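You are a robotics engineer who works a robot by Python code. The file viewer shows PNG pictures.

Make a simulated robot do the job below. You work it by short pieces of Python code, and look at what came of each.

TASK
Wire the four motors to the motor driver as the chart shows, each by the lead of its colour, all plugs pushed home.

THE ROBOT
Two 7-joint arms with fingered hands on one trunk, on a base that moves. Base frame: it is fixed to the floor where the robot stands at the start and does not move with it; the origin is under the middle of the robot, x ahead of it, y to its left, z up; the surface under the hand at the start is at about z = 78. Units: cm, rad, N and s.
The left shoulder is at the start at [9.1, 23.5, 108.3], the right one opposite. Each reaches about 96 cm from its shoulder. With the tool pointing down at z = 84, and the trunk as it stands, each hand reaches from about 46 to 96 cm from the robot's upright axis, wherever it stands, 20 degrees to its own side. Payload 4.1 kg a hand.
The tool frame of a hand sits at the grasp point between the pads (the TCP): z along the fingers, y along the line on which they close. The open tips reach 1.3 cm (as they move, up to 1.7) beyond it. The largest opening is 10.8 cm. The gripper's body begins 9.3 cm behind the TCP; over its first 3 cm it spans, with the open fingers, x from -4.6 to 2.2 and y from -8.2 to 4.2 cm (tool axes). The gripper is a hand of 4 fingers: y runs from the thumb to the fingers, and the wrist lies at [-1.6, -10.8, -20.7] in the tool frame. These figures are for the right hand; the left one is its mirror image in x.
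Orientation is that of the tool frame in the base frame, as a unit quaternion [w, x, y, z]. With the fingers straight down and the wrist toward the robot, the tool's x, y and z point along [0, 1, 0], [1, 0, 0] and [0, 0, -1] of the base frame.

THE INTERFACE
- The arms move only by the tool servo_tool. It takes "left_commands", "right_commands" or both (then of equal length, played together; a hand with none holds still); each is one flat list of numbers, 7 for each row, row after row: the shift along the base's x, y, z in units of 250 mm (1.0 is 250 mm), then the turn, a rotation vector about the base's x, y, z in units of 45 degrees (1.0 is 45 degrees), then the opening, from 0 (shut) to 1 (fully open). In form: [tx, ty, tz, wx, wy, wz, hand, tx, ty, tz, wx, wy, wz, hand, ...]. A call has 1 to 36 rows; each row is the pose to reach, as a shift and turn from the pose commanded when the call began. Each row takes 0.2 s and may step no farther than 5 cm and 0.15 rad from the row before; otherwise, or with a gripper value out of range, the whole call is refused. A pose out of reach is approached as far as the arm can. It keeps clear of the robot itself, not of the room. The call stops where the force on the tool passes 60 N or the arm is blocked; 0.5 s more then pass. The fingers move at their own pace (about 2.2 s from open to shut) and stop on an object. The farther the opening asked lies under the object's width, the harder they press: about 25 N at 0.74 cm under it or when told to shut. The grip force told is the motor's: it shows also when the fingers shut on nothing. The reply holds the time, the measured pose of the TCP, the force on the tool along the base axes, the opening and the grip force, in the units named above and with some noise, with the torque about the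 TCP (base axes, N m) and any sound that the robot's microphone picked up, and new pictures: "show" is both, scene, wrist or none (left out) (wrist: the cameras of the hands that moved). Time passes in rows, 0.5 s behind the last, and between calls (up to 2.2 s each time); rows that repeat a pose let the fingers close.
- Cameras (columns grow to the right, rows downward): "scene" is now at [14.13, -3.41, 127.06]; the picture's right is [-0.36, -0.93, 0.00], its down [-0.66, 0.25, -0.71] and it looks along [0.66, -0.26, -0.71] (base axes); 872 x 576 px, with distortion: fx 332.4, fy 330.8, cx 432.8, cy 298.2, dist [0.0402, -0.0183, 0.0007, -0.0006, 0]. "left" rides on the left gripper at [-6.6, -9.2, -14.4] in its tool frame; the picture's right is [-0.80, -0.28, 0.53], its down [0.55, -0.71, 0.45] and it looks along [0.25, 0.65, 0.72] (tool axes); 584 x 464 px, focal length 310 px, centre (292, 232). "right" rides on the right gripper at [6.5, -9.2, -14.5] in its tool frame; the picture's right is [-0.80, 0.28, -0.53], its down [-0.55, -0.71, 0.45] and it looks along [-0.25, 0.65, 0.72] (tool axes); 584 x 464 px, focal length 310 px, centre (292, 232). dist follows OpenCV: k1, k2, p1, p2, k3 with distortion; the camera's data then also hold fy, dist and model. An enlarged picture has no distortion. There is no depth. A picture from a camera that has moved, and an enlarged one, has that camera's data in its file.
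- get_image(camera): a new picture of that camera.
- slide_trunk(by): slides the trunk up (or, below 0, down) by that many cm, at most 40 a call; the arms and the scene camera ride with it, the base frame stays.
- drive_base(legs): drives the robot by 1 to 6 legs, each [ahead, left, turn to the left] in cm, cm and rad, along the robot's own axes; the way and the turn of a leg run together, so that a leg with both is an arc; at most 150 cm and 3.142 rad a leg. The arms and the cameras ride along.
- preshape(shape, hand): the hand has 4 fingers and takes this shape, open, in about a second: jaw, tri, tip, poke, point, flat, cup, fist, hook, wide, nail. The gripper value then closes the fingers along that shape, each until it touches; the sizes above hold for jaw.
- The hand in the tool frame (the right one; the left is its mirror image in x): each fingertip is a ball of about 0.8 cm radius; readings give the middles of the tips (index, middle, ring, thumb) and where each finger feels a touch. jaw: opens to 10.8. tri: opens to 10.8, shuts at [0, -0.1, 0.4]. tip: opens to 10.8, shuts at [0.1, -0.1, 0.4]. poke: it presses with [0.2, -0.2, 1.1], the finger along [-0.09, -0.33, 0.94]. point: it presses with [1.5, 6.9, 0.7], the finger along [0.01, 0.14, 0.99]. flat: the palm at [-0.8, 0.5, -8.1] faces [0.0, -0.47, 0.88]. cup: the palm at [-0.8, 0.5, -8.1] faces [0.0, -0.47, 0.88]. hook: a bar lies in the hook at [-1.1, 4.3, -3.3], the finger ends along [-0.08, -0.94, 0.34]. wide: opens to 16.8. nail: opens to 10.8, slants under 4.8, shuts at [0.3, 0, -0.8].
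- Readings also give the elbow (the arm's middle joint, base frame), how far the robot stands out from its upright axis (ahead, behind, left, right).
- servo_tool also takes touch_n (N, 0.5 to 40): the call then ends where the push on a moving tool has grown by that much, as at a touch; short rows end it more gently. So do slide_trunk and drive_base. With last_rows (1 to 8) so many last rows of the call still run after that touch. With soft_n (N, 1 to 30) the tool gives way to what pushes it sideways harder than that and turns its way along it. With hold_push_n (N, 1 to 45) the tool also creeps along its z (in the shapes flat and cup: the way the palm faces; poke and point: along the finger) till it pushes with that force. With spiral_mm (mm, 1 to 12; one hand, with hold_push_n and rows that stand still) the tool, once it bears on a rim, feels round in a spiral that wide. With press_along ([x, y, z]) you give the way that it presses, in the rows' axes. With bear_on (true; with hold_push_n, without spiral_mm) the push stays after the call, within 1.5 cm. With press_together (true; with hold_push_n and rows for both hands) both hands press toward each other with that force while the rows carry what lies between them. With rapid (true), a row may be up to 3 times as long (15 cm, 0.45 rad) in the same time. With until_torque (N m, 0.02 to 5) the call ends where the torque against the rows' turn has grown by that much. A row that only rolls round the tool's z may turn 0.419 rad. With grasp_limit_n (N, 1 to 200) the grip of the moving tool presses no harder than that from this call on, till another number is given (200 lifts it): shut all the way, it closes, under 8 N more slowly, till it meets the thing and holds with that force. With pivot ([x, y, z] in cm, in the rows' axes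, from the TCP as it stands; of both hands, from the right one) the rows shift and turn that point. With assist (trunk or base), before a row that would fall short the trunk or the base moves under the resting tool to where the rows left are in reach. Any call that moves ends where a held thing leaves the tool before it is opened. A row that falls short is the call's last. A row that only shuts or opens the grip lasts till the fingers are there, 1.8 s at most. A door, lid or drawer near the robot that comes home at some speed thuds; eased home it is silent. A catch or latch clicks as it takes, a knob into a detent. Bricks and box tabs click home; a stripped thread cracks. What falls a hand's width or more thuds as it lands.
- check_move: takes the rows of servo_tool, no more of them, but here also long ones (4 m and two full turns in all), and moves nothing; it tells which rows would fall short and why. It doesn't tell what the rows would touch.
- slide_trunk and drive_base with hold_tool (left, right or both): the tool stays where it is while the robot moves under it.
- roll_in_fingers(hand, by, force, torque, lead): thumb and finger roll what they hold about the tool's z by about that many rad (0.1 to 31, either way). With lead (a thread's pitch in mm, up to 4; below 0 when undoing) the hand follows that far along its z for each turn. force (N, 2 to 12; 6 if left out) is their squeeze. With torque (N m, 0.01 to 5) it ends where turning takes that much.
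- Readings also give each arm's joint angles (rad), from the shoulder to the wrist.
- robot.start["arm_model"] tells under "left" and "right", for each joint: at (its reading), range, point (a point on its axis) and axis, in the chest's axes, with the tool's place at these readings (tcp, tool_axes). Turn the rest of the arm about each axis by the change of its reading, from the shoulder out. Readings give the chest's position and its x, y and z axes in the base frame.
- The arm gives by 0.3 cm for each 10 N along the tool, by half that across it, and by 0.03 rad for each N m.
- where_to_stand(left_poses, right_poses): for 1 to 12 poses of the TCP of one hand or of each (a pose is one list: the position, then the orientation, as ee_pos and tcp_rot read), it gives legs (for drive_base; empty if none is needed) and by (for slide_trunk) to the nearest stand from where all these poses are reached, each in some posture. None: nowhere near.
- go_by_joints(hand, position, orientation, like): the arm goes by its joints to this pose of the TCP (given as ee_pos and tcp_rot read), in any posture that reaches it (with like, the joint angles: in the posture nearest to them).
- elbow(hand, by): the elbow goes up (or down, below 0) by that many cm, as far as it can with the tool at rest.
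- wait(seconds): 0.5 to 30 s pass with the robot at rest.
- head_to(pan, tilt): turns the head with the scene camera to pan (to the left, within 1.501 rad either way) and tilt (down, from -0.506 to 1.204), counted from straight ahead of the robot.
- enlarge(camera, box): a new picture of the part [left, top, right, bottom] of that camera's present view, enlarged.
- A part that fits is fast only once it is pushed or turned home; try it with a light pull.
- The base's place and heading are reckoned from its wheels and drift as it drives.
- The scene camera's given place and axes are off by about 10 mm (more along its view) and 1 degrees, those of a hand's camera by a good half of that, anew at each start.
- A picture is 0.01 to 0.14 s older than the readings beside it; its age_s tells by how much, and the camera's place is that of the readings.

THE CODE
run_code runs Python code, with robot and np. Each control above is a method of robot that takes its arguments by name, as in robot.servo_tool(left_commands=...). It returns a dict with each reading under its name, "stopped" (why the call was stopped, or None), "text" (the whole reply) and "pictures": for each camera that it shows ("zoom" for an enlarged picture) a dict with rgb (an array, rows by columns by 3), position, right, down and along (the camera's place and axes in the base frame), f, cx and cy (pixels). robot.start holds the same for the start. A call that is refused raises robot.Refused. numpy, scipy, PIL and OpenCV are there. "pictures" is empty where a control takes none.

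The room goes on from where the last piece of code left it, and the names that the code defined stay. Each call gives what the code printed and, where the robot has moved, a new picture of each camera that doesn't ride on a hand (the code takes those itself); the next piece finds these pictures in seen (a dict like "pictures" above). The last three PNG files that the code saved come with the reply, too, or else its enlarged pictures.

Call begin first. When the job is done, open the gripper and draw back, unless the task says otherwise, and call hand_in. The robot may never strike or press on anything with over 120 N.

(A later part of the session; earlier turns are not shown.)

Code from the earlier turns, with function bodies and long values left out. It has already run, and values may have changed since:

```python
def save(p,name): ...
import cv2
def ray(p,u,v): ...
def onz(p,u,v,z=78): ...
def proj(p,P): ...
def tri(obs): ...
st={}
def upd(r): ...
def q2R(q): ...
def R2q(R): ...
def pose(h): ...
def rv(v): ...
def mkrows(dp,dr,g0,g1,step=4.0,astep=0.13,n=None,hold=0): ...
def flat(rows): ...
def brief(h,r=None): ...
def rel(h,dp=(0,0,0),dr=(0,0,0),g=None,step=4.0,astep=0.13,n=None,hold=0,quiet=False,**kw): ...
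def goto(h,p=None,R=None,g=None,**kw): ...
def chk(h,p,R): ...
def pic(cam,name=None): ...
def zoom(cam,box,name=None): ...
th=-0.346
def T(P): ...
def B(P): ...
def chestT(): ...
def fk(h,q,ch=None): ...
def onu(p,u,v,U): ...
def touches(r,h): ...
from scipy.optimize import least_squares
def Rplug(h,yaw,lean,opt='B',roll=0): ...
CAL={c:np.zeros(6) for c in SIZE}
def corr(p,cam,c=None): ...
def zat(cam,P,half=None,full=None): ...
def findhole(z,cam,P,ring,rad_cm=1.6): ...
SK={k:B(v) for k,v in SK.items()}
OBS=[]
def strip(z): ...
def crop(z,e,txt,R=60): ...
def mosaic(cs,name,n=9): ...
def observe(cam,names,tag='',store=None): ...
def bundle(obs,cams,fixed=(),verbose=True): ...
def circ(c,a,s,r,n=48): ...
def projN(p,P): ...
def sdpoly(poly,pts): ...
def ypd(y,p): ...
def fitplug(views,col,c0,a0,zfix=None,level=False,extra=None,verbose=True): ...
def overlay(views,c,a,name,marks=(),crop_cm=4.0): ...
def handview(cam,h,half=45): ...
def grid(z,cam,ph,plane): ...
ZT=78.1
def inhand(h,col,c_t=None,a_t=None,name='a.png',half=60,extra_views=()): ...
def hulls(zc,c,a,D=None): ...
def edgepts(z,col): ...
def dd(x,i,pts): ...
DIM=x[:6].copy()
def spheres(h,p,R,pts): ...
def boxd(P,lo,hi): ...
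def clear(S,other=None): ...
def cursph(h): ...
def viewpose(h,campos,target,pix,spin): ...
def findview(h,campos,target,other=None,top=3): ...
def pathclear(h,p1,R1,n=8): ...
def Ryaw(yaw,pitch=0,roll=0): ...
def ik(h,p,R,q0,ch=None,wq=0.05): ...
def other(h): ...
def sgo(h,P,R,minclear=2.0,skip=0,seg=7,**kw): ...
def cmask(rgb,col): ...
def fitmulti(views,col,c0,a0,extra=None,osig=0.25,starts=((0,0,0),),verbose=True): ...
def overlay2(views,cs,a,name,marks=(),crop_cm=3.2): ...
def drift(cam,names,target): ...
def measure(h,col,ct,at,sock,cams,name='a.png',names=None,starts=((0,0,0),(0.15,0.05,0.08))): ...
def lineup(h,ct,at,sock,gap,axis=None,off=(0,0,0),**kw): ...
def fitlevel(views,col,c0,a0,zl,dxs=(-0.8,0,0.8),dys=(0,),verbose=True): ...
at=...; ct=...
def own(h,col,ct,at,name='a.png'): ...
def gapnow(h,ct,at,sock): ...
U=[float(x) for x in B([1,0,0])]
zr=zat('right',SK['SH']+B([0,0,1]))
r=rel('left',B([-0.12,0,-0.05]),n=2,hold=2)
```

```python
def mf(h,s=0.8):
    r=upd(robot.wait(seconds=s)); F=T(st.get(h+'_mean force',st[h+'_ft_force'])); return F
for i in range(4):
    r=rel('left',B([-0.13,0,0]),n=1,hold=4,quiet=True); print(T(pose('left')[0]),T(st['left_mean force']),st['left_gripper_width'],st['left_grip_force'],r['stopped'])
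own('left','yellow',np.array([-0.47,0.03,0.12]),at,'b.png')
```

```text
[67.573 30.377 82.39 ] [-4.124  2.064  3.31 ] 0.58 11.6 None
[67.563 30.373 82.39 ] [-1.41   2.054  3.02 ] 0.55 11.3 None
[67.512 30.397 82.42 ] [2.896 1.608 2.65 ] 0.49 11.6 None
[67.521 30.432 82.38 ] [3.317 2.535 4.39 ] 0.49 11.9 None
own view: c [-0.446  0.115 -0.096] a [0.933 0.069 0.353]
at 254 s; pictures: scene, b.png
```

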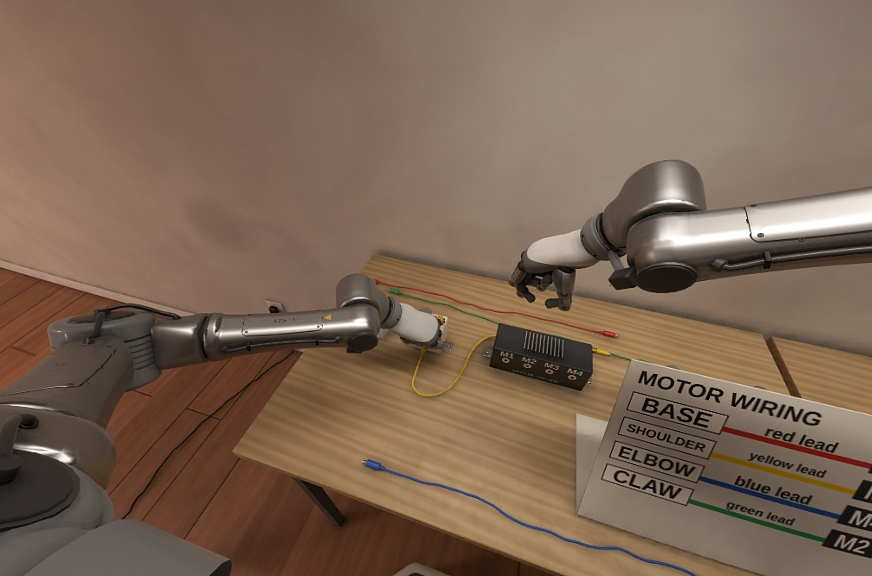

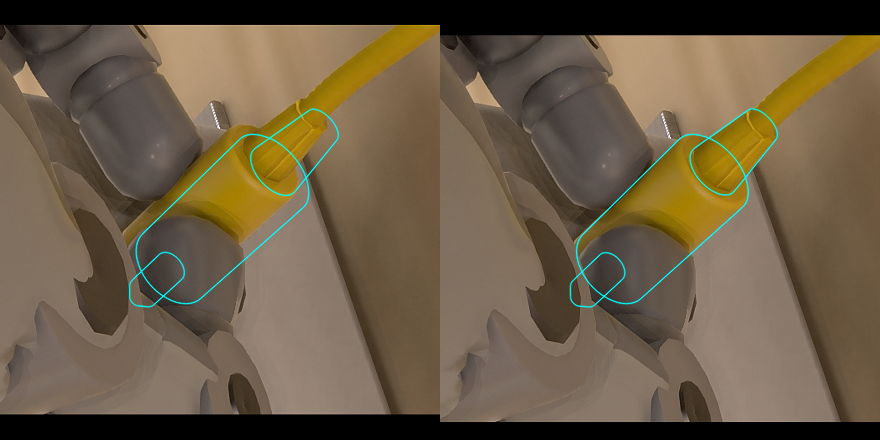

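```python
r=rel('left',B([0.15,0,0]),n=1,hold=1,quiet=True)
r=rel('left',g=0.25,n=6); touches(r,'left')
r=rel('left',B([-3,0,5]),step=0.8,touch_n=4); touches(r,'left')
r=rel('left',B([-3,8,8]),step=2)
zr=zat('right',SK['SH']+B([-1.5,0,0])); save(zr,'a.png')
zs=zat('scene',SK['SH']+B([-1.5,0,0]),half=50); save(zs,'b.png')
VV=[('right',zr),('scene',zs)]
cs,a=fitmulti(VV,'yellow',SK['SH']-B([1.4,0,0]),B([1,0,0]),starts=((0,0,0),(-0.4,0,0)))
print([T(c-SK['SH']) for c in cs]); overlay2(VV,cs,a,'c.png',marks=[SK['SH']])
```

```text
left: p=[73.85  5.72 82.41] q=[ 0.034  0.969 -0.138  0.203] F=[-0.7 -0.9  0.9] T=[ 0.01  0.02 -0.02] w=2.83 gf=0.0
left: p=[70.83  6.77 87.26] q=[ 0.034  0.969 -0.138  0.203] F=[ 0.9 -0.1 -0.2] T=[-0.03  0.06 -0.03] w=2.83 gf=0.1
left: p=[70.77 15.33 95.21] q=[ 0.035  0.969 -0.138  0.203] F=[ 0.1 -0.3 -0.1] T=[ 0.   -0.01 -0.04] w=2.83 gf=0.0
plug [67.071 30.935 82.034] yaw 0.014 pitch 0.103 score [144. 193.] offs [ 0.48 -0.01]
[array([-1.423,  0.488, -0.685]), array([-1.275,  0.035, -0.675])]
at 263 s; pictures: scene, a.png, b.png, c.png
```

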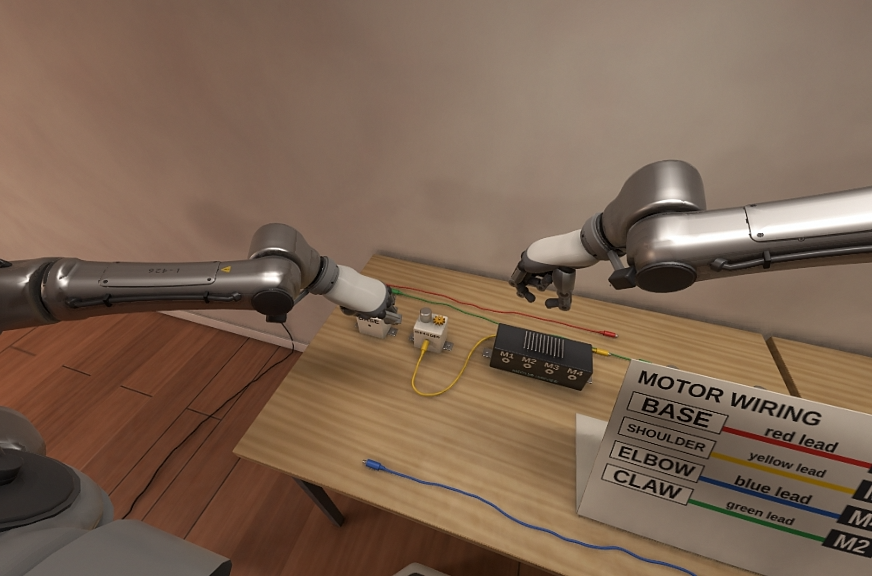

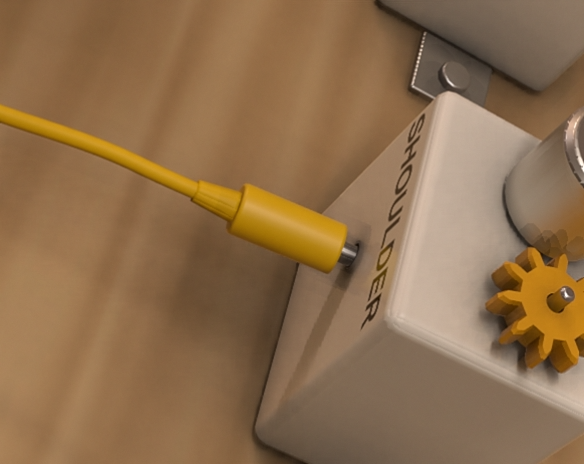

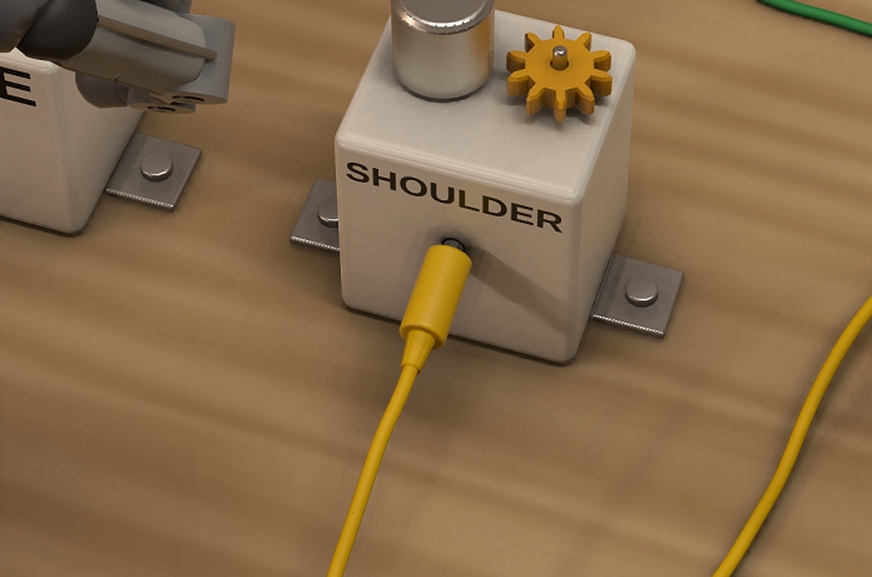

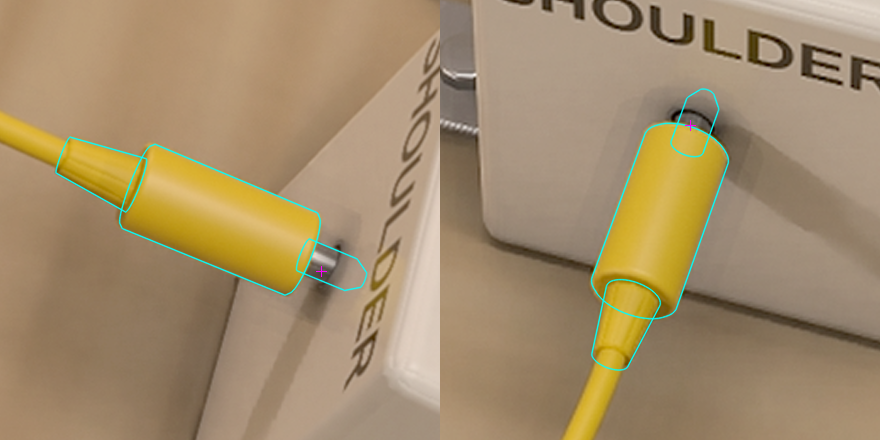

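```python
def bundle(obs,cams,fixed=(),verbose=True,zp=None):
    names=sorted({o[1] for o in obs if o[1] not in fixed})
    sig={'scene':np.r_[[1.0]*3,[0.017]*3],'left':np.r_[[.5]*3,[.01]*3],'right':np.r_[[.5]*3,[.01]*3]}
    def unpack(x):
        C={c:CAL[c] for c in CAL}; C.update({c:x[6*i:6*i+6] for i,c in enumerate(cams)})
        P=dict(SK); P.update({n:x[6*len(cams)+3*i:6*len(cams)+3*i+3] for i,n in enumerate(names)}); return C,P
    def res(x):
        C,P=unpack(x); out=[]
        for cam,n,z,e,tag in obs:
            zc=corr(z,cam,C[cam]); d=(P[n]-zc['position'])@zc['along']
            out+=list((proj(zc,P[n])-e)*d/z['f']/0.04)
        for c in cams: out+=list(C[c]/sig[c])
        if zp is not None:
            for n in names: out.append((P[n][2]-zp)/0.04)
        return np.array(out)
    x0=np.r_[np.concatenate([CAL[c] for c in cams]) if cams else [],np.concatenate([SK[n] for n in names]) if names else []]
    s=least_squares(res,x0,loss='soft_l1'); C,P=unpack(s.x)
    r_=res(s.x)[:2*len(obs)].reshape(-1,2)*0.04
    if verbose:
        print('rms cm',np.sqrt((r_**2).mean()).round(3),'max',np.abs(r_).max().round(3))
        for i,c in enumerate(cams): print(c,C[c])
        for i,n in enumerate(names): print(n,T(P[n]))
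    return C,P,r_
C,P,r_=bundle(OBS,['left','scene','right'],zp=82.44)
CAL.update(C);SK.update(P)
def seated(col,sock,cams,name='c.png',names=None,ax=None):
    ax=B([1,0,0]); S=SK[sock]; VV=[]; 
    for cam in cams:
        z=zat(cam,S-1.6*ax,half=None if cam!='scene' else 60)
        sh=drift(cam,[n for n in (names or SK) if n!=sock],S); z=dict(z); z['position']=z['position']+sh; VV.append((cam,z))
    def ex(c,a):
        t=((S-c)@ax)/(a@ax); return 1.0*(c+t*a-S)
    cs,a=fitmulti(VV,col,S-1.5*ax,ax,starts=((0,0,0),(-0.3,0,0.08)),extra=ex,osig=0.1)
    gaps=[((S-c)@ax)/(a@ax)-DIM[1]/2 for c in cs]
    print(sock,'gap',np.round(gaps,2),'axis',T(a)); overlay2(VV,cs,a,name,marks=[S]); return gaps[0],a
gp,a=seated('yellow','SH',['right','scene'])
```

```text
rms cm 0.046 max 0.173
left [ 0.447  0.528 -0.238  0.007 -0.006 -0.004]
scene [-0.092 -0.02   0.352  0.01   0.01  -0.007]
right [ 0.078 -0.594  0.428 -0.022 -0.004 -0.006]
BASE [68.604 45.485 82.407]
M1 [68.78  11.592 82.448]
M2 [68.819  6.757 82.459]
M3 [68.859  1.919 82.455]
M4 [68.882 -2.919 82.473]
SH [68.592 30.426 82.466]
right  ['BASE', 'M1', 'M2', 'M3']
scene  ['BASE', 'M1', 'M2', 'M3', 'M4']
plug [66.947 30.432 82.309] yaw 0.009 pitch 0.097 score [126. 147.] offs [0.09 0.02]
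SH gap [0.36 0.35] axis [0.995 0.009 0.097]
at 263 s; pictures: c.png
```

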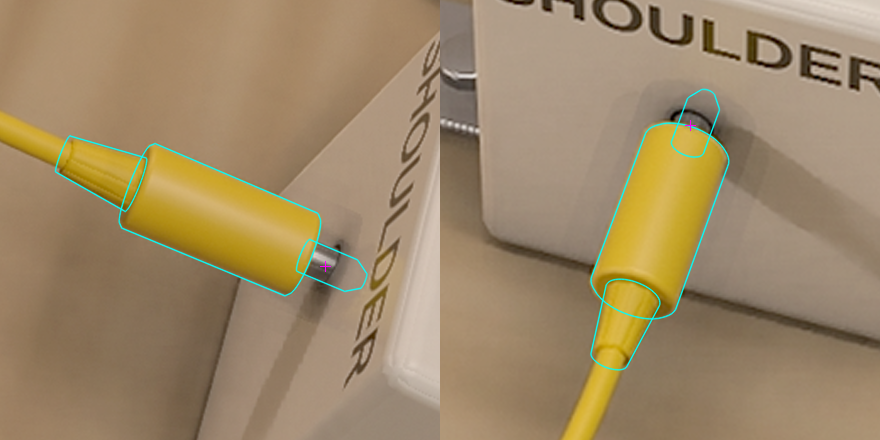

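```python
NT={'left':np.array([-0.2,0.03,-0.85]),'right':np.array([0.2,0.0,-0.85])}
def sounds(r):
    print('  text:',[l for l in r['text'].split('\n')[1:] if not l.startswith(('left_','right_','trunk','robot x','stands','chest','head pan','left joints','right joints'))])
def bootgrip(h,sock,gp,a,lean=0.3,back=0.6,g=0.2,lim=12,roll=0):
    Rn=Rplug(h,0,lean,roll=roll); Pb=SK[sock]-a*(gp+2.6+back)+[0,0,-0.05]; P=Pb-Rn@NT[h]
    goto(h,P+B([-1,0,4]),Rn,g=g,quiet=True,step=2.5)
    r=goto(h,P,Rn,step=0.6,touch_n=3); touches(r,h)
    if r['stopped']: return False
    goto(h,P,Rn,quiet=True,hold=1)
    r=rel(h,g=0,n=10,grasp_limit_n=lim); touches(r,h); print(st[h+'_fingertips'])
    return True
bootgrip('left','SH',gp,a)
p_,R_=pose('left'); save(zat('left',p_+R_@[0.5,0,-.7],half=60),'a.png'); print(T(mf('left')@np.eye(3)) if False else mf('left'))
```

```text
left: p=[72.08  6.48 81.17] q=[ 0.024  0.974 -0.174  0.147] F=[0.  0.9 0. ] T=[-0.02  0.01  0.02] w=2.14 gf=0.0
left: p=[71.89  6.23 81.28] q=[ 0.029  0.974 -0.168  0.146] F=[ 0.4 -0.4 -0.3] T=[ 0.    0.   -0.01] w=0.13 gf=7.5
  > left_touch: [[-0.29, 0.25, -1.01], -, -, [-0.08, -0.39, -0.86]]
[[-0.43, 0.74, -0.71], [0.88, -0.42, -6.47], [2.74, -0.42, -7.09], [-0.19, -1.06, -0.94]]
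[0.173 0.817 0.16 ]
at 271 s; pictures: scene, a.png
```

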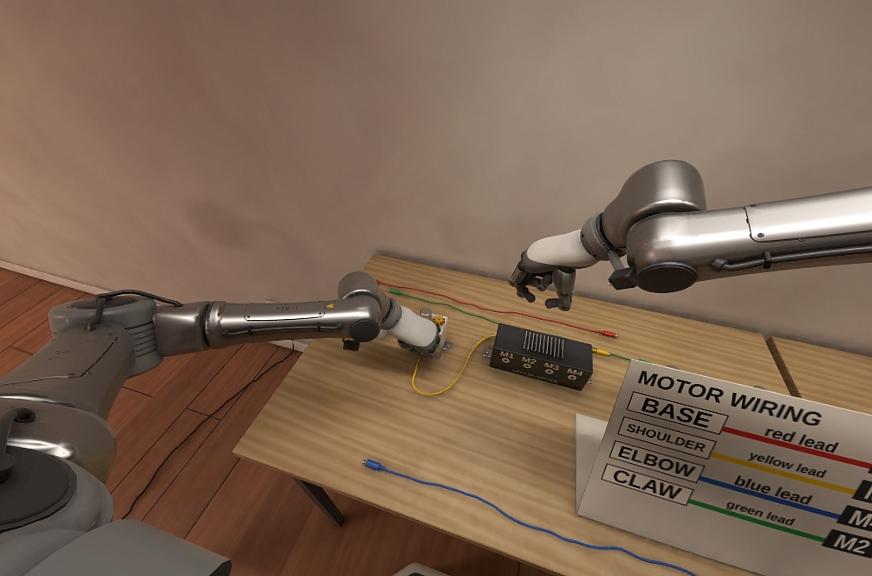

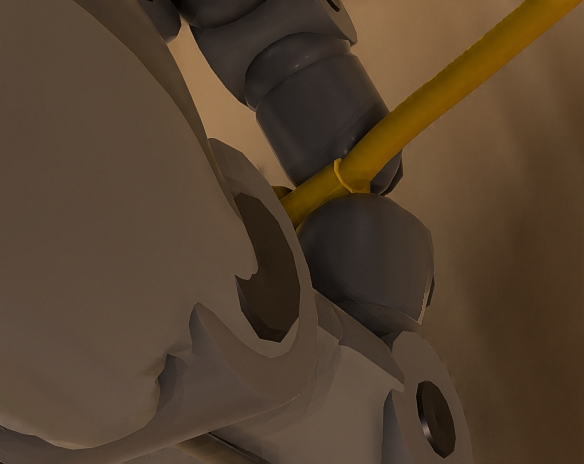

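```python
r=rel('left',B([0,0.1,0.3]),n=2,hold=2); touches(r,'left'); p0=T(pose('left')[0])
for F in (8,14):
    r=rel('left',n=12,hold_push_n=F,press_along=U,quiet=True); touches(r,'left'); sounds(r); print(F,'moved',T(pose('left')[0])-p0,'F',T(st['left_mean force']),T(st['left_ft_force']),st['left_gripper_width'],st['left_grip_force'])
p_,R_=pose('left'); save(zat('left',p_+R_@[0.5,0,-.7],half=60),'a.png')
zr=zat('right',SK['SH']+B([-1.5,0,0])); save(zr,'b.png')
```

```text
left: p=[71.91  6.37 81.74] q=[ 0.029  0.974 -0.168  0.146] F=[-0.1  0.  -0.7] T=[-0.03 -0.01  0.01] w=0.11 gf=7.3
  > left_touch: [[-0.32, 0.34, -0.84], -, -, [-0.08, -0.37, -0.92]]
  > left_touch: [[-0.18, 0.29, -1.06], -, -, [-0.01, -0.42, -0.91]]
  text: []
8 moved [-0.025  0.097 -0.05 ] F [-6.784  0.743 -0.38 ] [-7.667  1.807  0.6  ] 0.22 12.3
  > left_touch: [[-0.2, 0.34, -0.97], -, -, [0.16, -0.51, -0.96]]
  > heard: snap
  text: ['heard: snap']
14 moved [ 0.459  0.112 -0.08 ] F [-10.959   1.354  -0.74 ] [-14.758   2.014  -1.2  ] 0.26 12.1
at 277 s; pictures: scene, a.png, b.png
```

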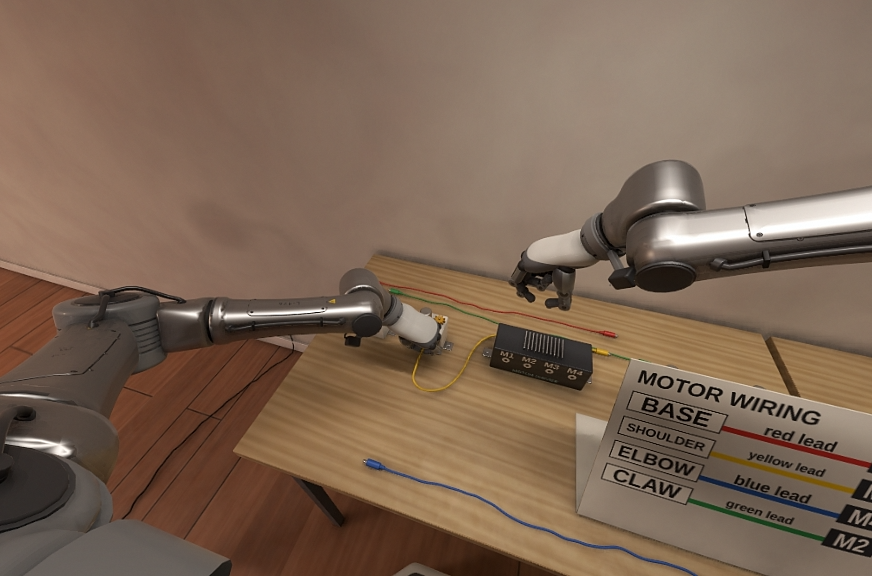

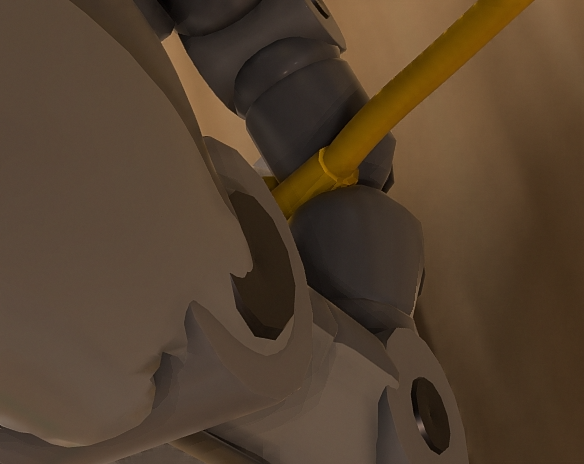

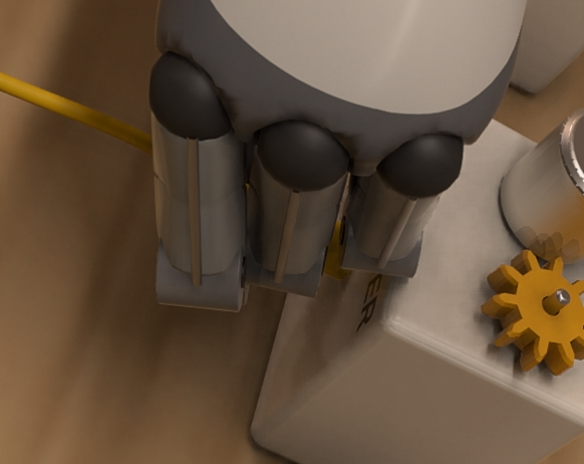

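```python
def release(h,away=(-3,8,8),g=0.2):
    r=rel(h,B([-0.3,0,0]),n=1,hold=1,quiet=True); sounds(r)
    r=rel(h,g=g,n=6,quiet=True); touches(r,h)
    r=rel(h,B([-1.5,0,5]),step=0.8,touch_n=4); touches(r,h)
    if not r['stopped']: r=rel(h,B(away),step=2,quiet=True); sounds(r)
release('left')
gp,a=seated('yellow','SH',['right','scene'])
```

```text
text: []
  > left_touch: [-, -, [3.81, 2.7, -3.19], -]
left: p=[71.25  6.75 86.78] q=[ 0.028  0.974 -0.168  0.147] F=[0.  0.5 0.5] T=[ 0.01 -0.01 -0.03] w=2.29 gf=0.1
  text: []
right  ['BASE', 'M1', 'M2', 'M3']
scene  ['BASE', 'M1', 'M2', 'M3', 'M4']
plug [67.392 30.496 82.533] yaw -0.031 pitch -0.051 score [240. 129.] offs [0.04 0.03]
SH gap [-0.09 -0.09] axis [ 0.998 -0.031 -0.051]
at 285 s; pictures: scene, c.png
```

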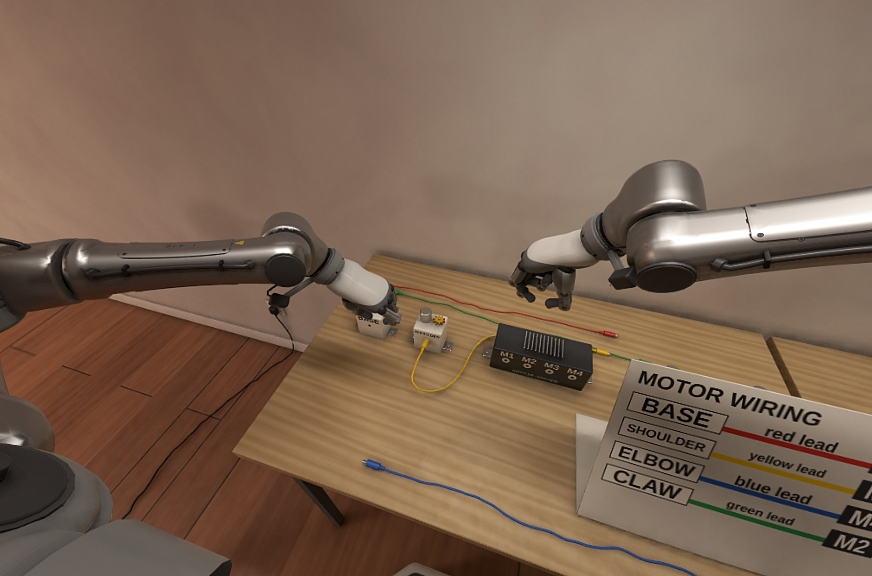

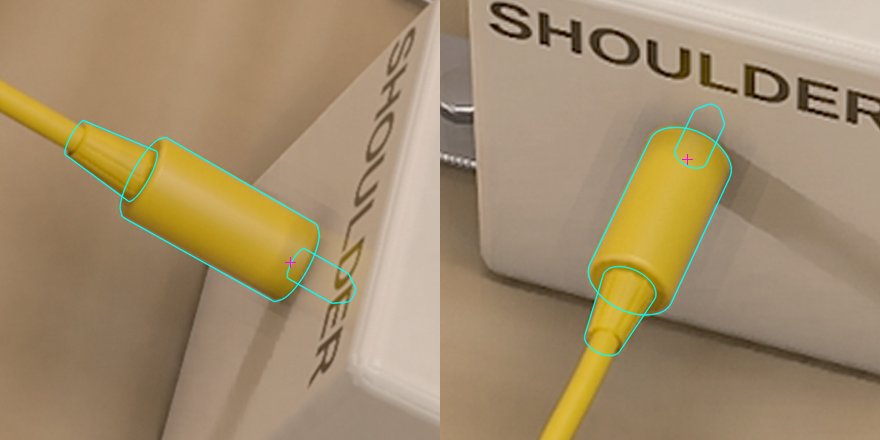

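```python
r=upd(robot.slide_trunk(by=-6,hold_tool='both')); print(r['stopped'],T(st['right_elbow']))
LEAN=0.36
Rp=Rplug('left',np.pi/2,LEAN)
goto('left',B([66,45,102]),Rplug('left',0.8,LEAN),g=0.23,quiet=True)
print(chk('left',B([89.5,53,78.3]),Rp))
goto('left',B([86,54,96]),Rp,quiet=True)
goto('left',B([90,57,90]),Rp,hold=2)
Y=B([88.5,54,78.75])
za=zat('left',Y,half=70)
cs,a=fitlevel([('left',za)],'red',Y,B([0,1,0]),78.75,dxs=(-1.5,0,1.5))
overlay2([('left',za)],cs,a,'a.png'); pic('left','b.png');
```

```text
None [ 47.882 -28.585 138.23 ]
every row is in reach
left fingertips at the last pose, as now bent (base frame): [[103.9, 18.5, 79.0], [101.5, 18.8, 83.6], [101.7, 20.2, 85.0], [100.1, 20.0, 79.3]]
left: p=[103.99  22.92  90.04] q=[-0.101  0.805  0.565  0.147] F=[ 0.   0.3 -0.1] T=[0.01 0.   0.02] w=2.47 gf=0.1
plug [88.663 53.603 78.75 ] yaw 1.318 pitch 0.000 score [61.] offs []
at 292 s; pictures: scene, a.png, b.png
```

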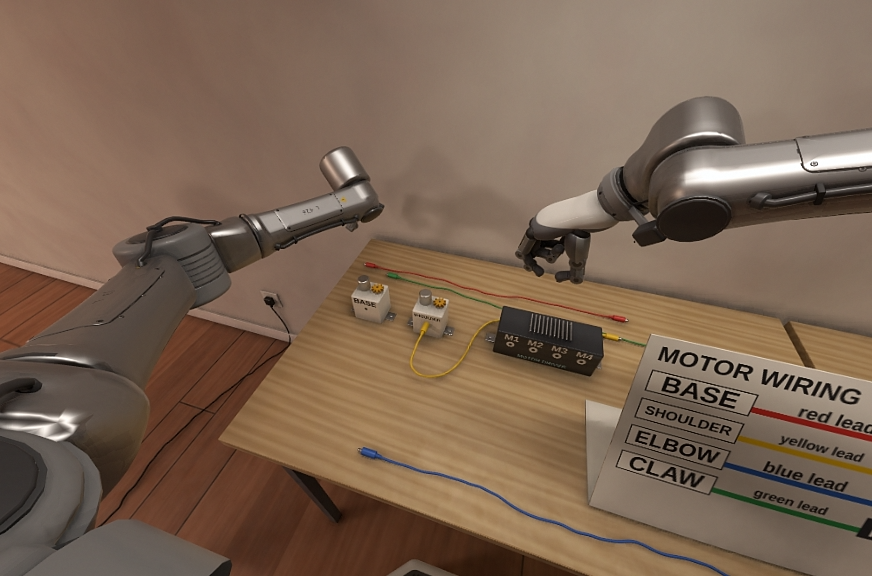

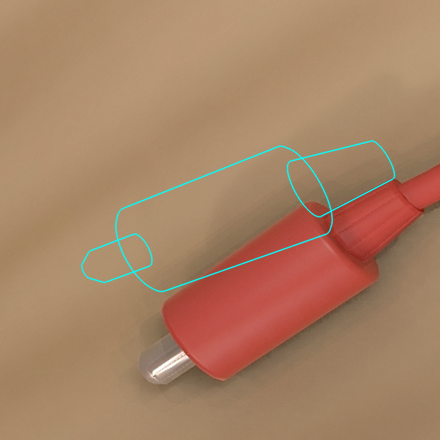

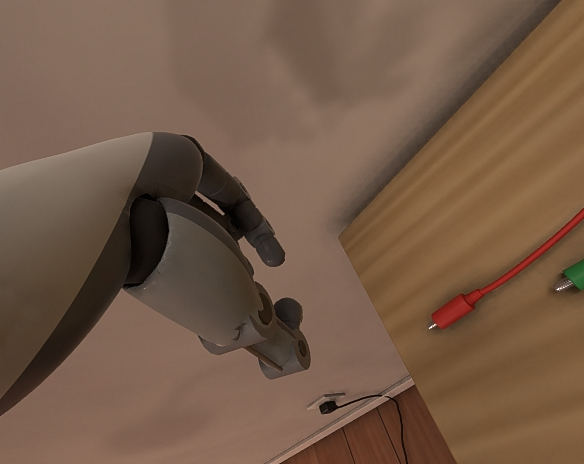

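```python
ZP=78.75
def locate(cam,col,guess,half=None,name='a.png',zl=None):
    zl=ZP if zl is None else zl
    z=zat(cam,guess,half=half or (70 if cam!='scene' else 73)); zc=corr(z,cam); s=((guess-zc['position'])@zc['along'])/z['f']
    m=cmask(z['rgb'],col); k=int(0.95/s)|1
    mo=cv2.morphologyEx(m,cv2.MORPH_OPEN,cv2.getStructuringElement(cv2.MORPH_ELLIPSE,(k,k)))
    n,lab,stt,cen=cv2.connectedComponentsWithStats(mo)
    if n<2: save(z,name); print('not found'); return None,None
    i=1+np.argmin(np.linalg.norm(cen[1:]-proj(zc,guess),axis=1))
    c0=onz(zc,*cen[i],zl)
    ys,xs=np.nonzero(m&(mo==0)); W=np.array([onz(zc,x,y,zl) for x,y in zip(xs[::7],ys[::7])]); d=np.linalg.norm(W-c0,axis=1)
    a0=c0-W[(d>1.7)&(d<2.7)].mean(0); a0/=np.linalg.norm(a0)
    cs,a=fitlevel([(cam,z)],col,c0,a0,zl,dxs=(-0.2,0.2),dys=(0,))
    overlay2([(cam,z)],cs,a,name); return cs[0],a
def pick(h,col,c,a,lean,back=0.45,opt='B',relook=True,lim2=10,lift=3.2):
    def target(c,a):
        Rp=Rplug(h,np.arctan2(a[1],a[0])-th,lean,opt); P=c-back*a-Rp@NT[h]; P[2]=ZT+0.55; return P,Rp
    P,Rp=target(c,a)
    goto(h,P+[0,0,8],Rp,g=0.22,quiet=True,step=2.5)
    r=goto(h,P+[0,0,3.5],Rp,touch_n=4,step=1,quiet=True)
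    if r['stopped']: print('STOP',r['stopped']); return False
    if relook:
        p_,R_=pose(h); z=zat(h,c,half=70); cs,a2=fitlevel([(h,z)],col,c,a,c[2],dxs=(0,)); overlay2([(h,z)],cs,a2,'a.png')
        if np.linalg.norm(cs[0]-c)<0.6: c,a=cs[0],a2; P,Rp=target(c,a)
    r=goto(h,P,Rp,touch_n=4,step=0.5); touches(r,h)
    if r['stopped']: return False
    r=goto(h,P,Rp,quiet=True,hold=1)
    r=rel(h,n=5,hold_push_n=3,press_along=[0,0,-1],quiet=True); touches(r,h); print(T(pose(h)[0]),T(P))
    r=rel(h,g=0.0,n=8,hold_push_n=3,press_along=[0,0,-1],grasp_limit_n=5); touches(r,h)
    r=rel(h,[0,0,lift],step=0.8); touches(r,h)
    r=rel(h,g=0.0,n=4,grasp_limit_n=lim2); touches(r,h)
    p_,R_=pose(h); save(zat(h,p_+R_@[0,0,-.5],half=60),'b.png')
    return True
c,a=locate('left','red',Y,name='c.png')
if c is not None and abs(T(c)[0]-87.5)<1.5: pick('left','red',c,a,LEAN)
```

```text
plug [87.51  53.655 78.75 ] yaw 1.570 pitch -0.000 score [204.] offs []
plug [87.256 53.599 78.749] yaw 1.565 pitch -0.000 score [172.] offs []
left: p=[100.36  20.78  78.67] q=[-0.101  0.805  0.566  0.148] F=[-0.4  0.3 -0.5] T=[ 0.    0.01 -0.05] w=2.47 gf=0.1
  > left_touch: [[-0.46, 1.75, 0.04], -, -, -]
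[87.291 53.494 78.24 ] [87.226 53.636 78.65 ]
left: p=[100.22  20.73  78.25] q=[-0.104  0.808  0.561  0.148] F=[-0.1  0.9  4.1] T=[ 0.    0.02 -0.01] w=0.93 gf=4.7
  > left_touch: [[-0.43, 0.83, -0.53], -, -, [-0.22, -0.54, -0.6]]
left: p=[100.18  20.86  81.39] q=[-0.104  0.808  0.561  0.147] F=[0.  0.3 0.2] T=[ 0.    0.03 -0.02] w=0.84 gf=2.8
  > left_touch: [[-0.25, 0.84, -0.66], -, -, [-0.08, -0.43, -0.47]]
left: p=[100.18  20.87  81.38] q=[-0.105  0.808  0.561  0.148] F=[ 0.3 -0.1 -0.6] T=[0.   0.   0.01] w=0.81 gf=4.9
  > left_touch: [[-0.24, 0.86, -0.65], -, -, [-0.11, -0.46, -0.47]]
at 304 s; pictures: scene, c.png, a.png, b.png
```

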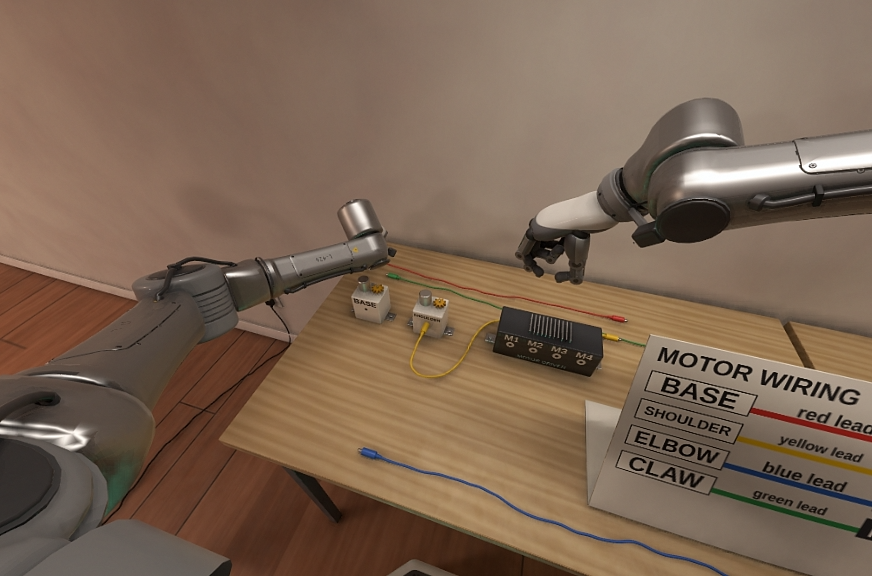

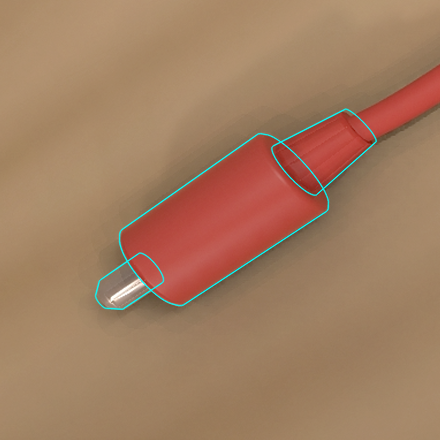

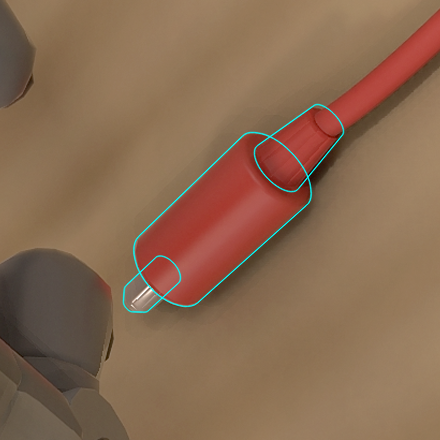

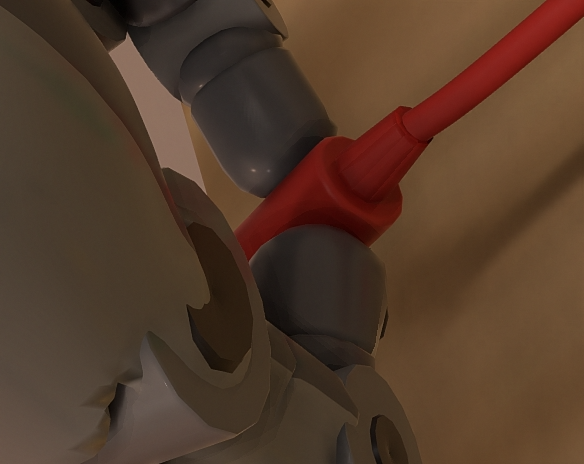

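```python
r=rel('left',B([5.5,-2,0]),step=1,touch_n=4); touches(r,'left')
r=rel('left',[0,0,-3.3],step=0.4,touch_n=2.5); touches(r,'left')
r=rel('left',g=0.22,n=5,quiet=True)
r=rel('left',[0,0,10],step=2,quiet=True)
goto('left',B([87,49,90]),Rp,hold=2)
c,a=locate('left','green',B([84.6,46,78.75]),name='c.png'); pic('left','b.png');
```

```text
left: p=[104.67  17.11  81.56] q=[-0.104  0.807  0.563  0.149] F=[ 0.6  0.6 -0.2] T=[0.01 0.01 0.01] w=0.81 gf=5.0
  > left_touch: [[-0.26, 0.71, -0.6], -, -, [-0.08, -0.56, -0.51]]
left: p=[104.71  17.12  78.44] q=[-0.103  0.806  0.563  0.149] F=[-0.4  0.6  0.4] T=[ 0.01  0.   -0.02] w=0.81 gf=5.5 STOP: stopped in row 9 (left hand): the force on the tool changed by as much as was asked; the commanded pose now lies on the row's line, as far along as the tool got
  > left_touch: [[-0.28, 0.68, -0.58], -, -, [-0.08, -0.4, -0.45]]
  > stopped in row 9 (left hand): the force on the tool changed by as much as was asked; the commanded pose now lies on the row's line, as far along as the tool got
left: p=[98.39 16.28 90.16] q=[-0.102  0.805  0.566  0.145] F=[-1.   0.   0.4] T=[-0.01  0.   -0.01] w=2.42 gf=0.1
plug [85.218 45.875 78.75 ] yaw 1.497 pitch -0.000 score [179.] offs []
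at 315 s; pictures: scene, c.png, b.png
```

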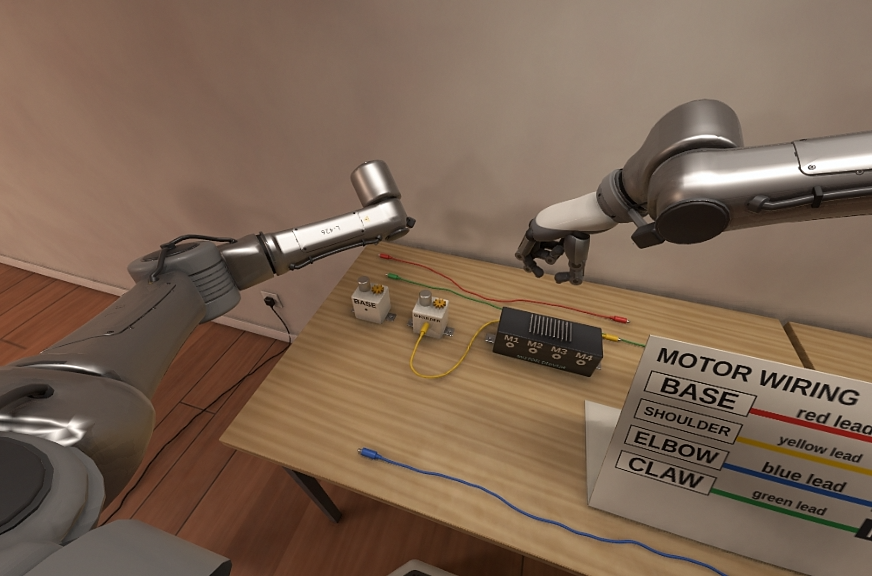

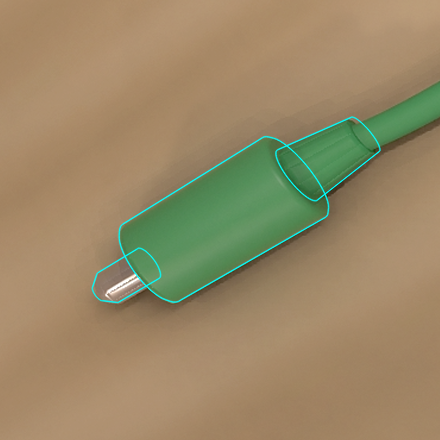

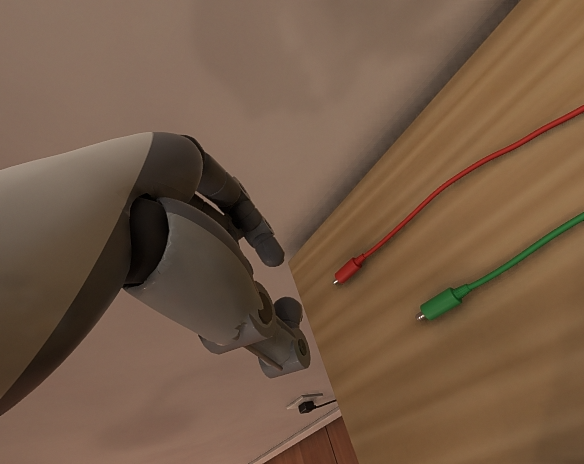

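```python
sgo('right',B([68,6,116]),Ryaw(1.1,0.1,-0.1)); sgo('right',B([70,-16,116]),Ryaw(1.0,0.0,-0.1)); print(T(pose('right')[0]),T(st['right_elbow']))
pick('left','green',c,a,0.31)
```

```text
[ 69.929 -16.056 116.02 ] [ 33.732 -42.499 138.34 ]
plug [85.133 45.742 78.749] yaw 1.486 pitch -0.000 score [129.] offs []
left: p=[95.69 14.26 78.7 ] q=[-0.082  0.833  0.532  0.125] F=[ 0.8 -0.2 -0.9] T=[-0.03 -0.01  0.02] w=2.42 gf=0.0
  > left_touch: [[-0.42, 1.68, 0.16], -, -, -]
[85.061 45.674 78.16 ] [85.103 45.744 78.65 ]
left: p=[95.49 14.12 78.14] q=[-0.083  0.832  0.532  0.132] F=[0.5 2.4 3. ] T=[-0.02  0.02  0.02] w=1.02 gf=4.8
  > left_touch: [[-0.42, 0.9, -0.57], -, -, [-0.32, -0.38, -0.5]]
left: p=[95.49 14.18 81.39] q=[-0.083  0.832  0.532  0.132] F=[-0.6  0.4  0. ] T=[-0.02  0.04  0.01] w=0.9 gf=2.8
  > left_touch: [[-0.27, 0.89, -0.61], -, -, [-0.26, -0.32, -0.67]]
left: p=[95.5  14.17 81.36] q=[-0.084  0.832  0.532  0.132] F=[ 0.2  0.4 -0.4] T=[0.01 0.02 0.01] w=0.83 gf=4.6
  > left_touch: [[-0.32, 0.78, -0.59], -, -, [-0.26, -0.41, -0.7]]
at 334 s; pictures: scene, a.png, b.png
```

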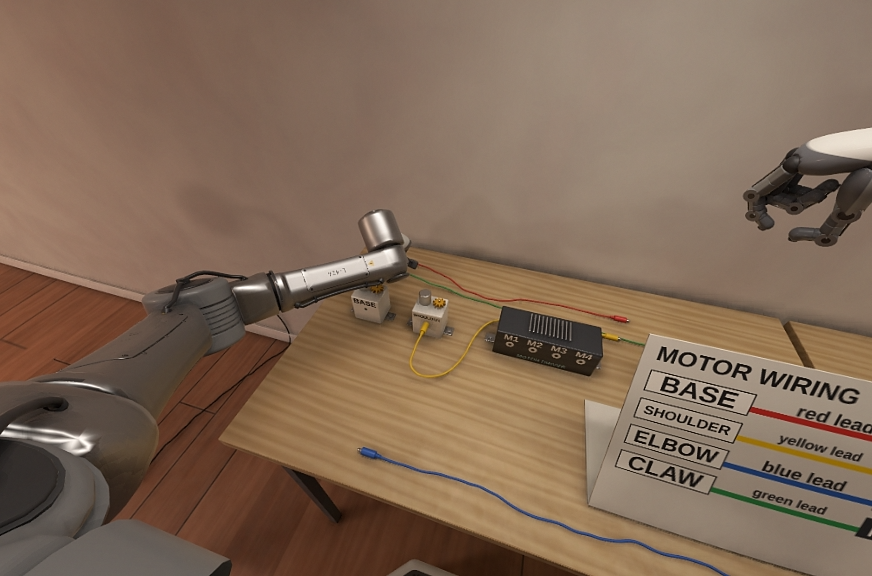

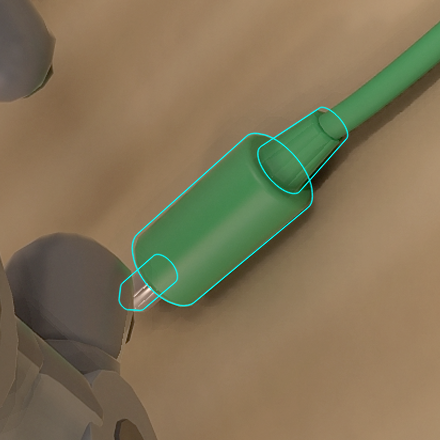

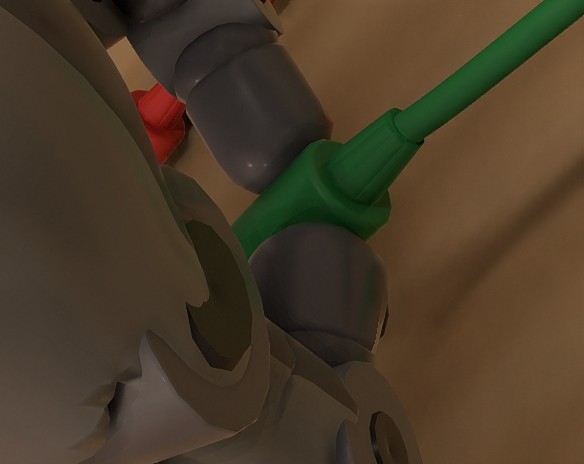

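```python
r=rel('left',g=0.0,n=4,grasp_limit_n=12,quiet=True)
r=goto('left',B([85,40,95]),None,step=1.5); touches(r,'left')
r=goto('left',B([80,22,103]),Rplug('left',1.2,0.25),step=2,astep=0.08); touches(r,'left')
zoom('scene',[340,170,720,420],'a.png')
r=goto('left',B([64,11,101]),Rplug('left',0.4,0.15),step=2,astep=0.08); touches(r,'left')
zoom('scene',[340,170,720,420],'b.png'); print(clear(cursph('left'),cursph('right')).round(1))
```

```text
left: p=[93.53  8.8  94.98] q=[-0.083  0.832  0.532  0.132] F=[-1.1 -0.3 -1.3] T=[-0.02  0.02  0.  ] w=0.85 gf=5.0
  > left_touch: [[-0.34, 0.91, -0.59], -, -, [-0.13, -0.38, -0.56]]
left: p=[ 82.67  -6.58 103.1 ] q=[-0.052  0.903  0.412  0.113] F=[-1.   0.1 -0.2] T=[ 0.02 -0.01  0.02] w=0.85 gf=5.6
  > left_touch: [[-0.3, 0.84, -0.59], -, -, [-0.03, -0.39, -0.61]]
left: p=[ 63.9  -11.25 100.85] q=[0.001 0.997 0.025 0.076] F=[ 0.  -0.1  0.5] T=[-0.02  0.   -0.01] w=0.81 gf=5.5
  > left_touch: [[-0.3, 0.82, -0.56], -, -, [-0.2, -0.36, -0.61]]
[11.9 10.7 13.8 10.1 11.6 17.1 23.2 30.6 20.1 26.7 25.3 23.5 22.4 19.3 28.2 33.7]
at 343 s; pictures: scene, a.png, b.png
```

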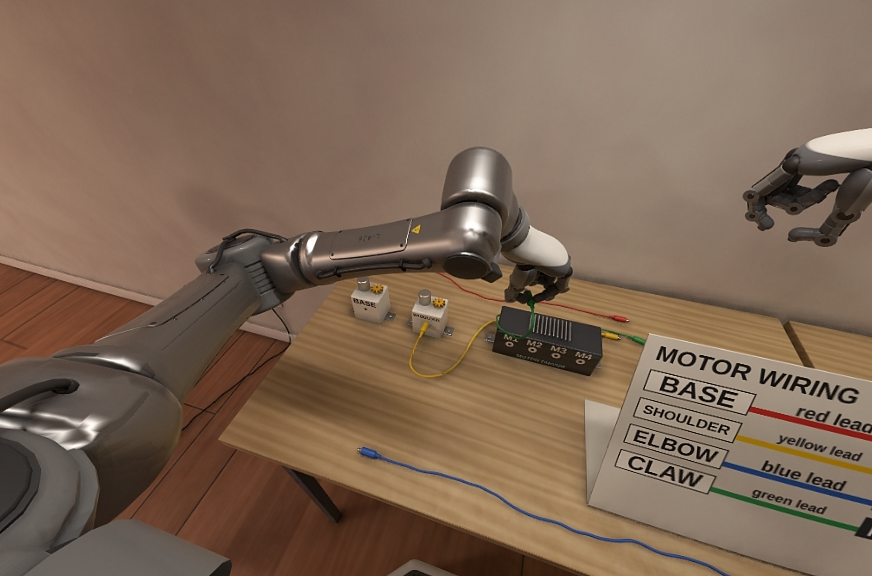

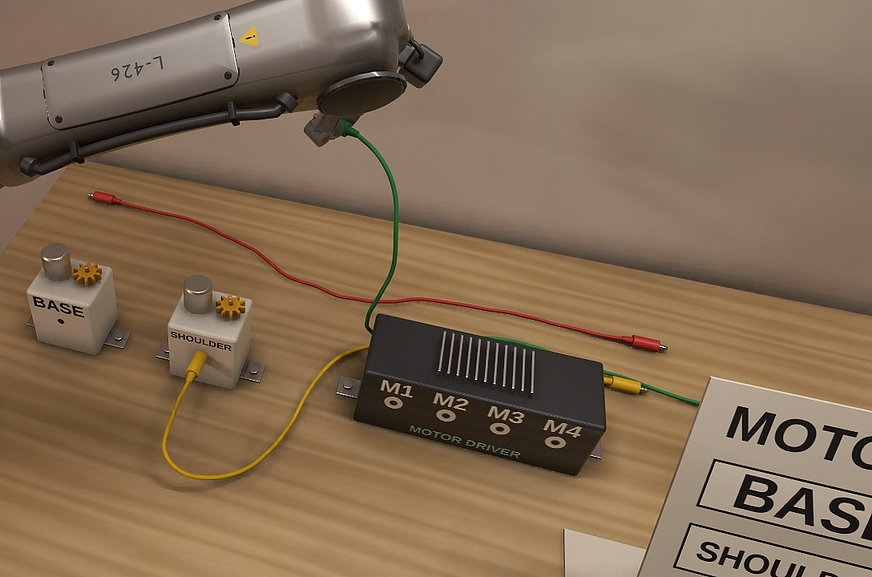

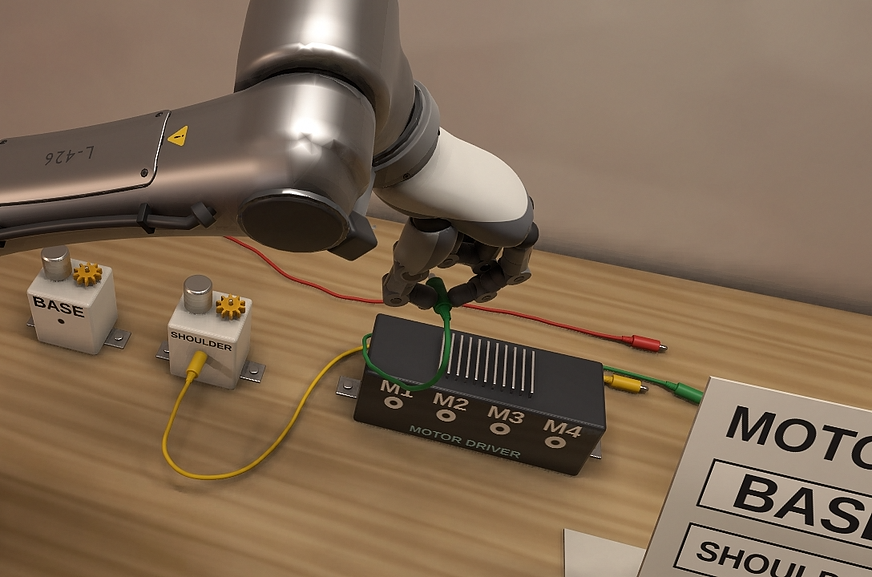

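```python
r=goto('left',B([76,9,112]),Rplug('left',0.9,0.2),step=2,astep=0.08); touches(r,'left')
r=goto('left',B([78,1,118]),Rplug('left',0.9,0.2),step=2,astep=0.08); touches(r,'left')
print(clear(cursph('left'),cursph('right')).round(1))
pic('right','a.png');
```

```text
left: p=[ 74.67 -17.3  111.95] q=[-0.028  0.957  0.274  0.094] F=[-0.3 -0.2 -0.6] T=[-0.02 -0.01  0.  ] w=0.81 gf=4.6
  > left_touch: [[-0.23, 0.84, -0.55], -, -, [-0.19, -0.35, -0.57]]
left: p=[ 73.81 -25.64 118.01] q=[-0.029  0.957  0.273  0.098] F=[-0.1  0.  -0.1] T=[ 0.01 -0.02 -0.02] w=0.68 gf=5.9
  > left_touch: [[-0.26, 0.81, -0.45], -, -, [-0.07, -0.41, -0.42]]
[10.9 10.6 12.2  8.5  9.  11.5 14.7 20.8 10.3 18.4 24.4 30.5 32.7 28.6 36.7 38.5]
at 349 s; pictures: scene, a.png
```

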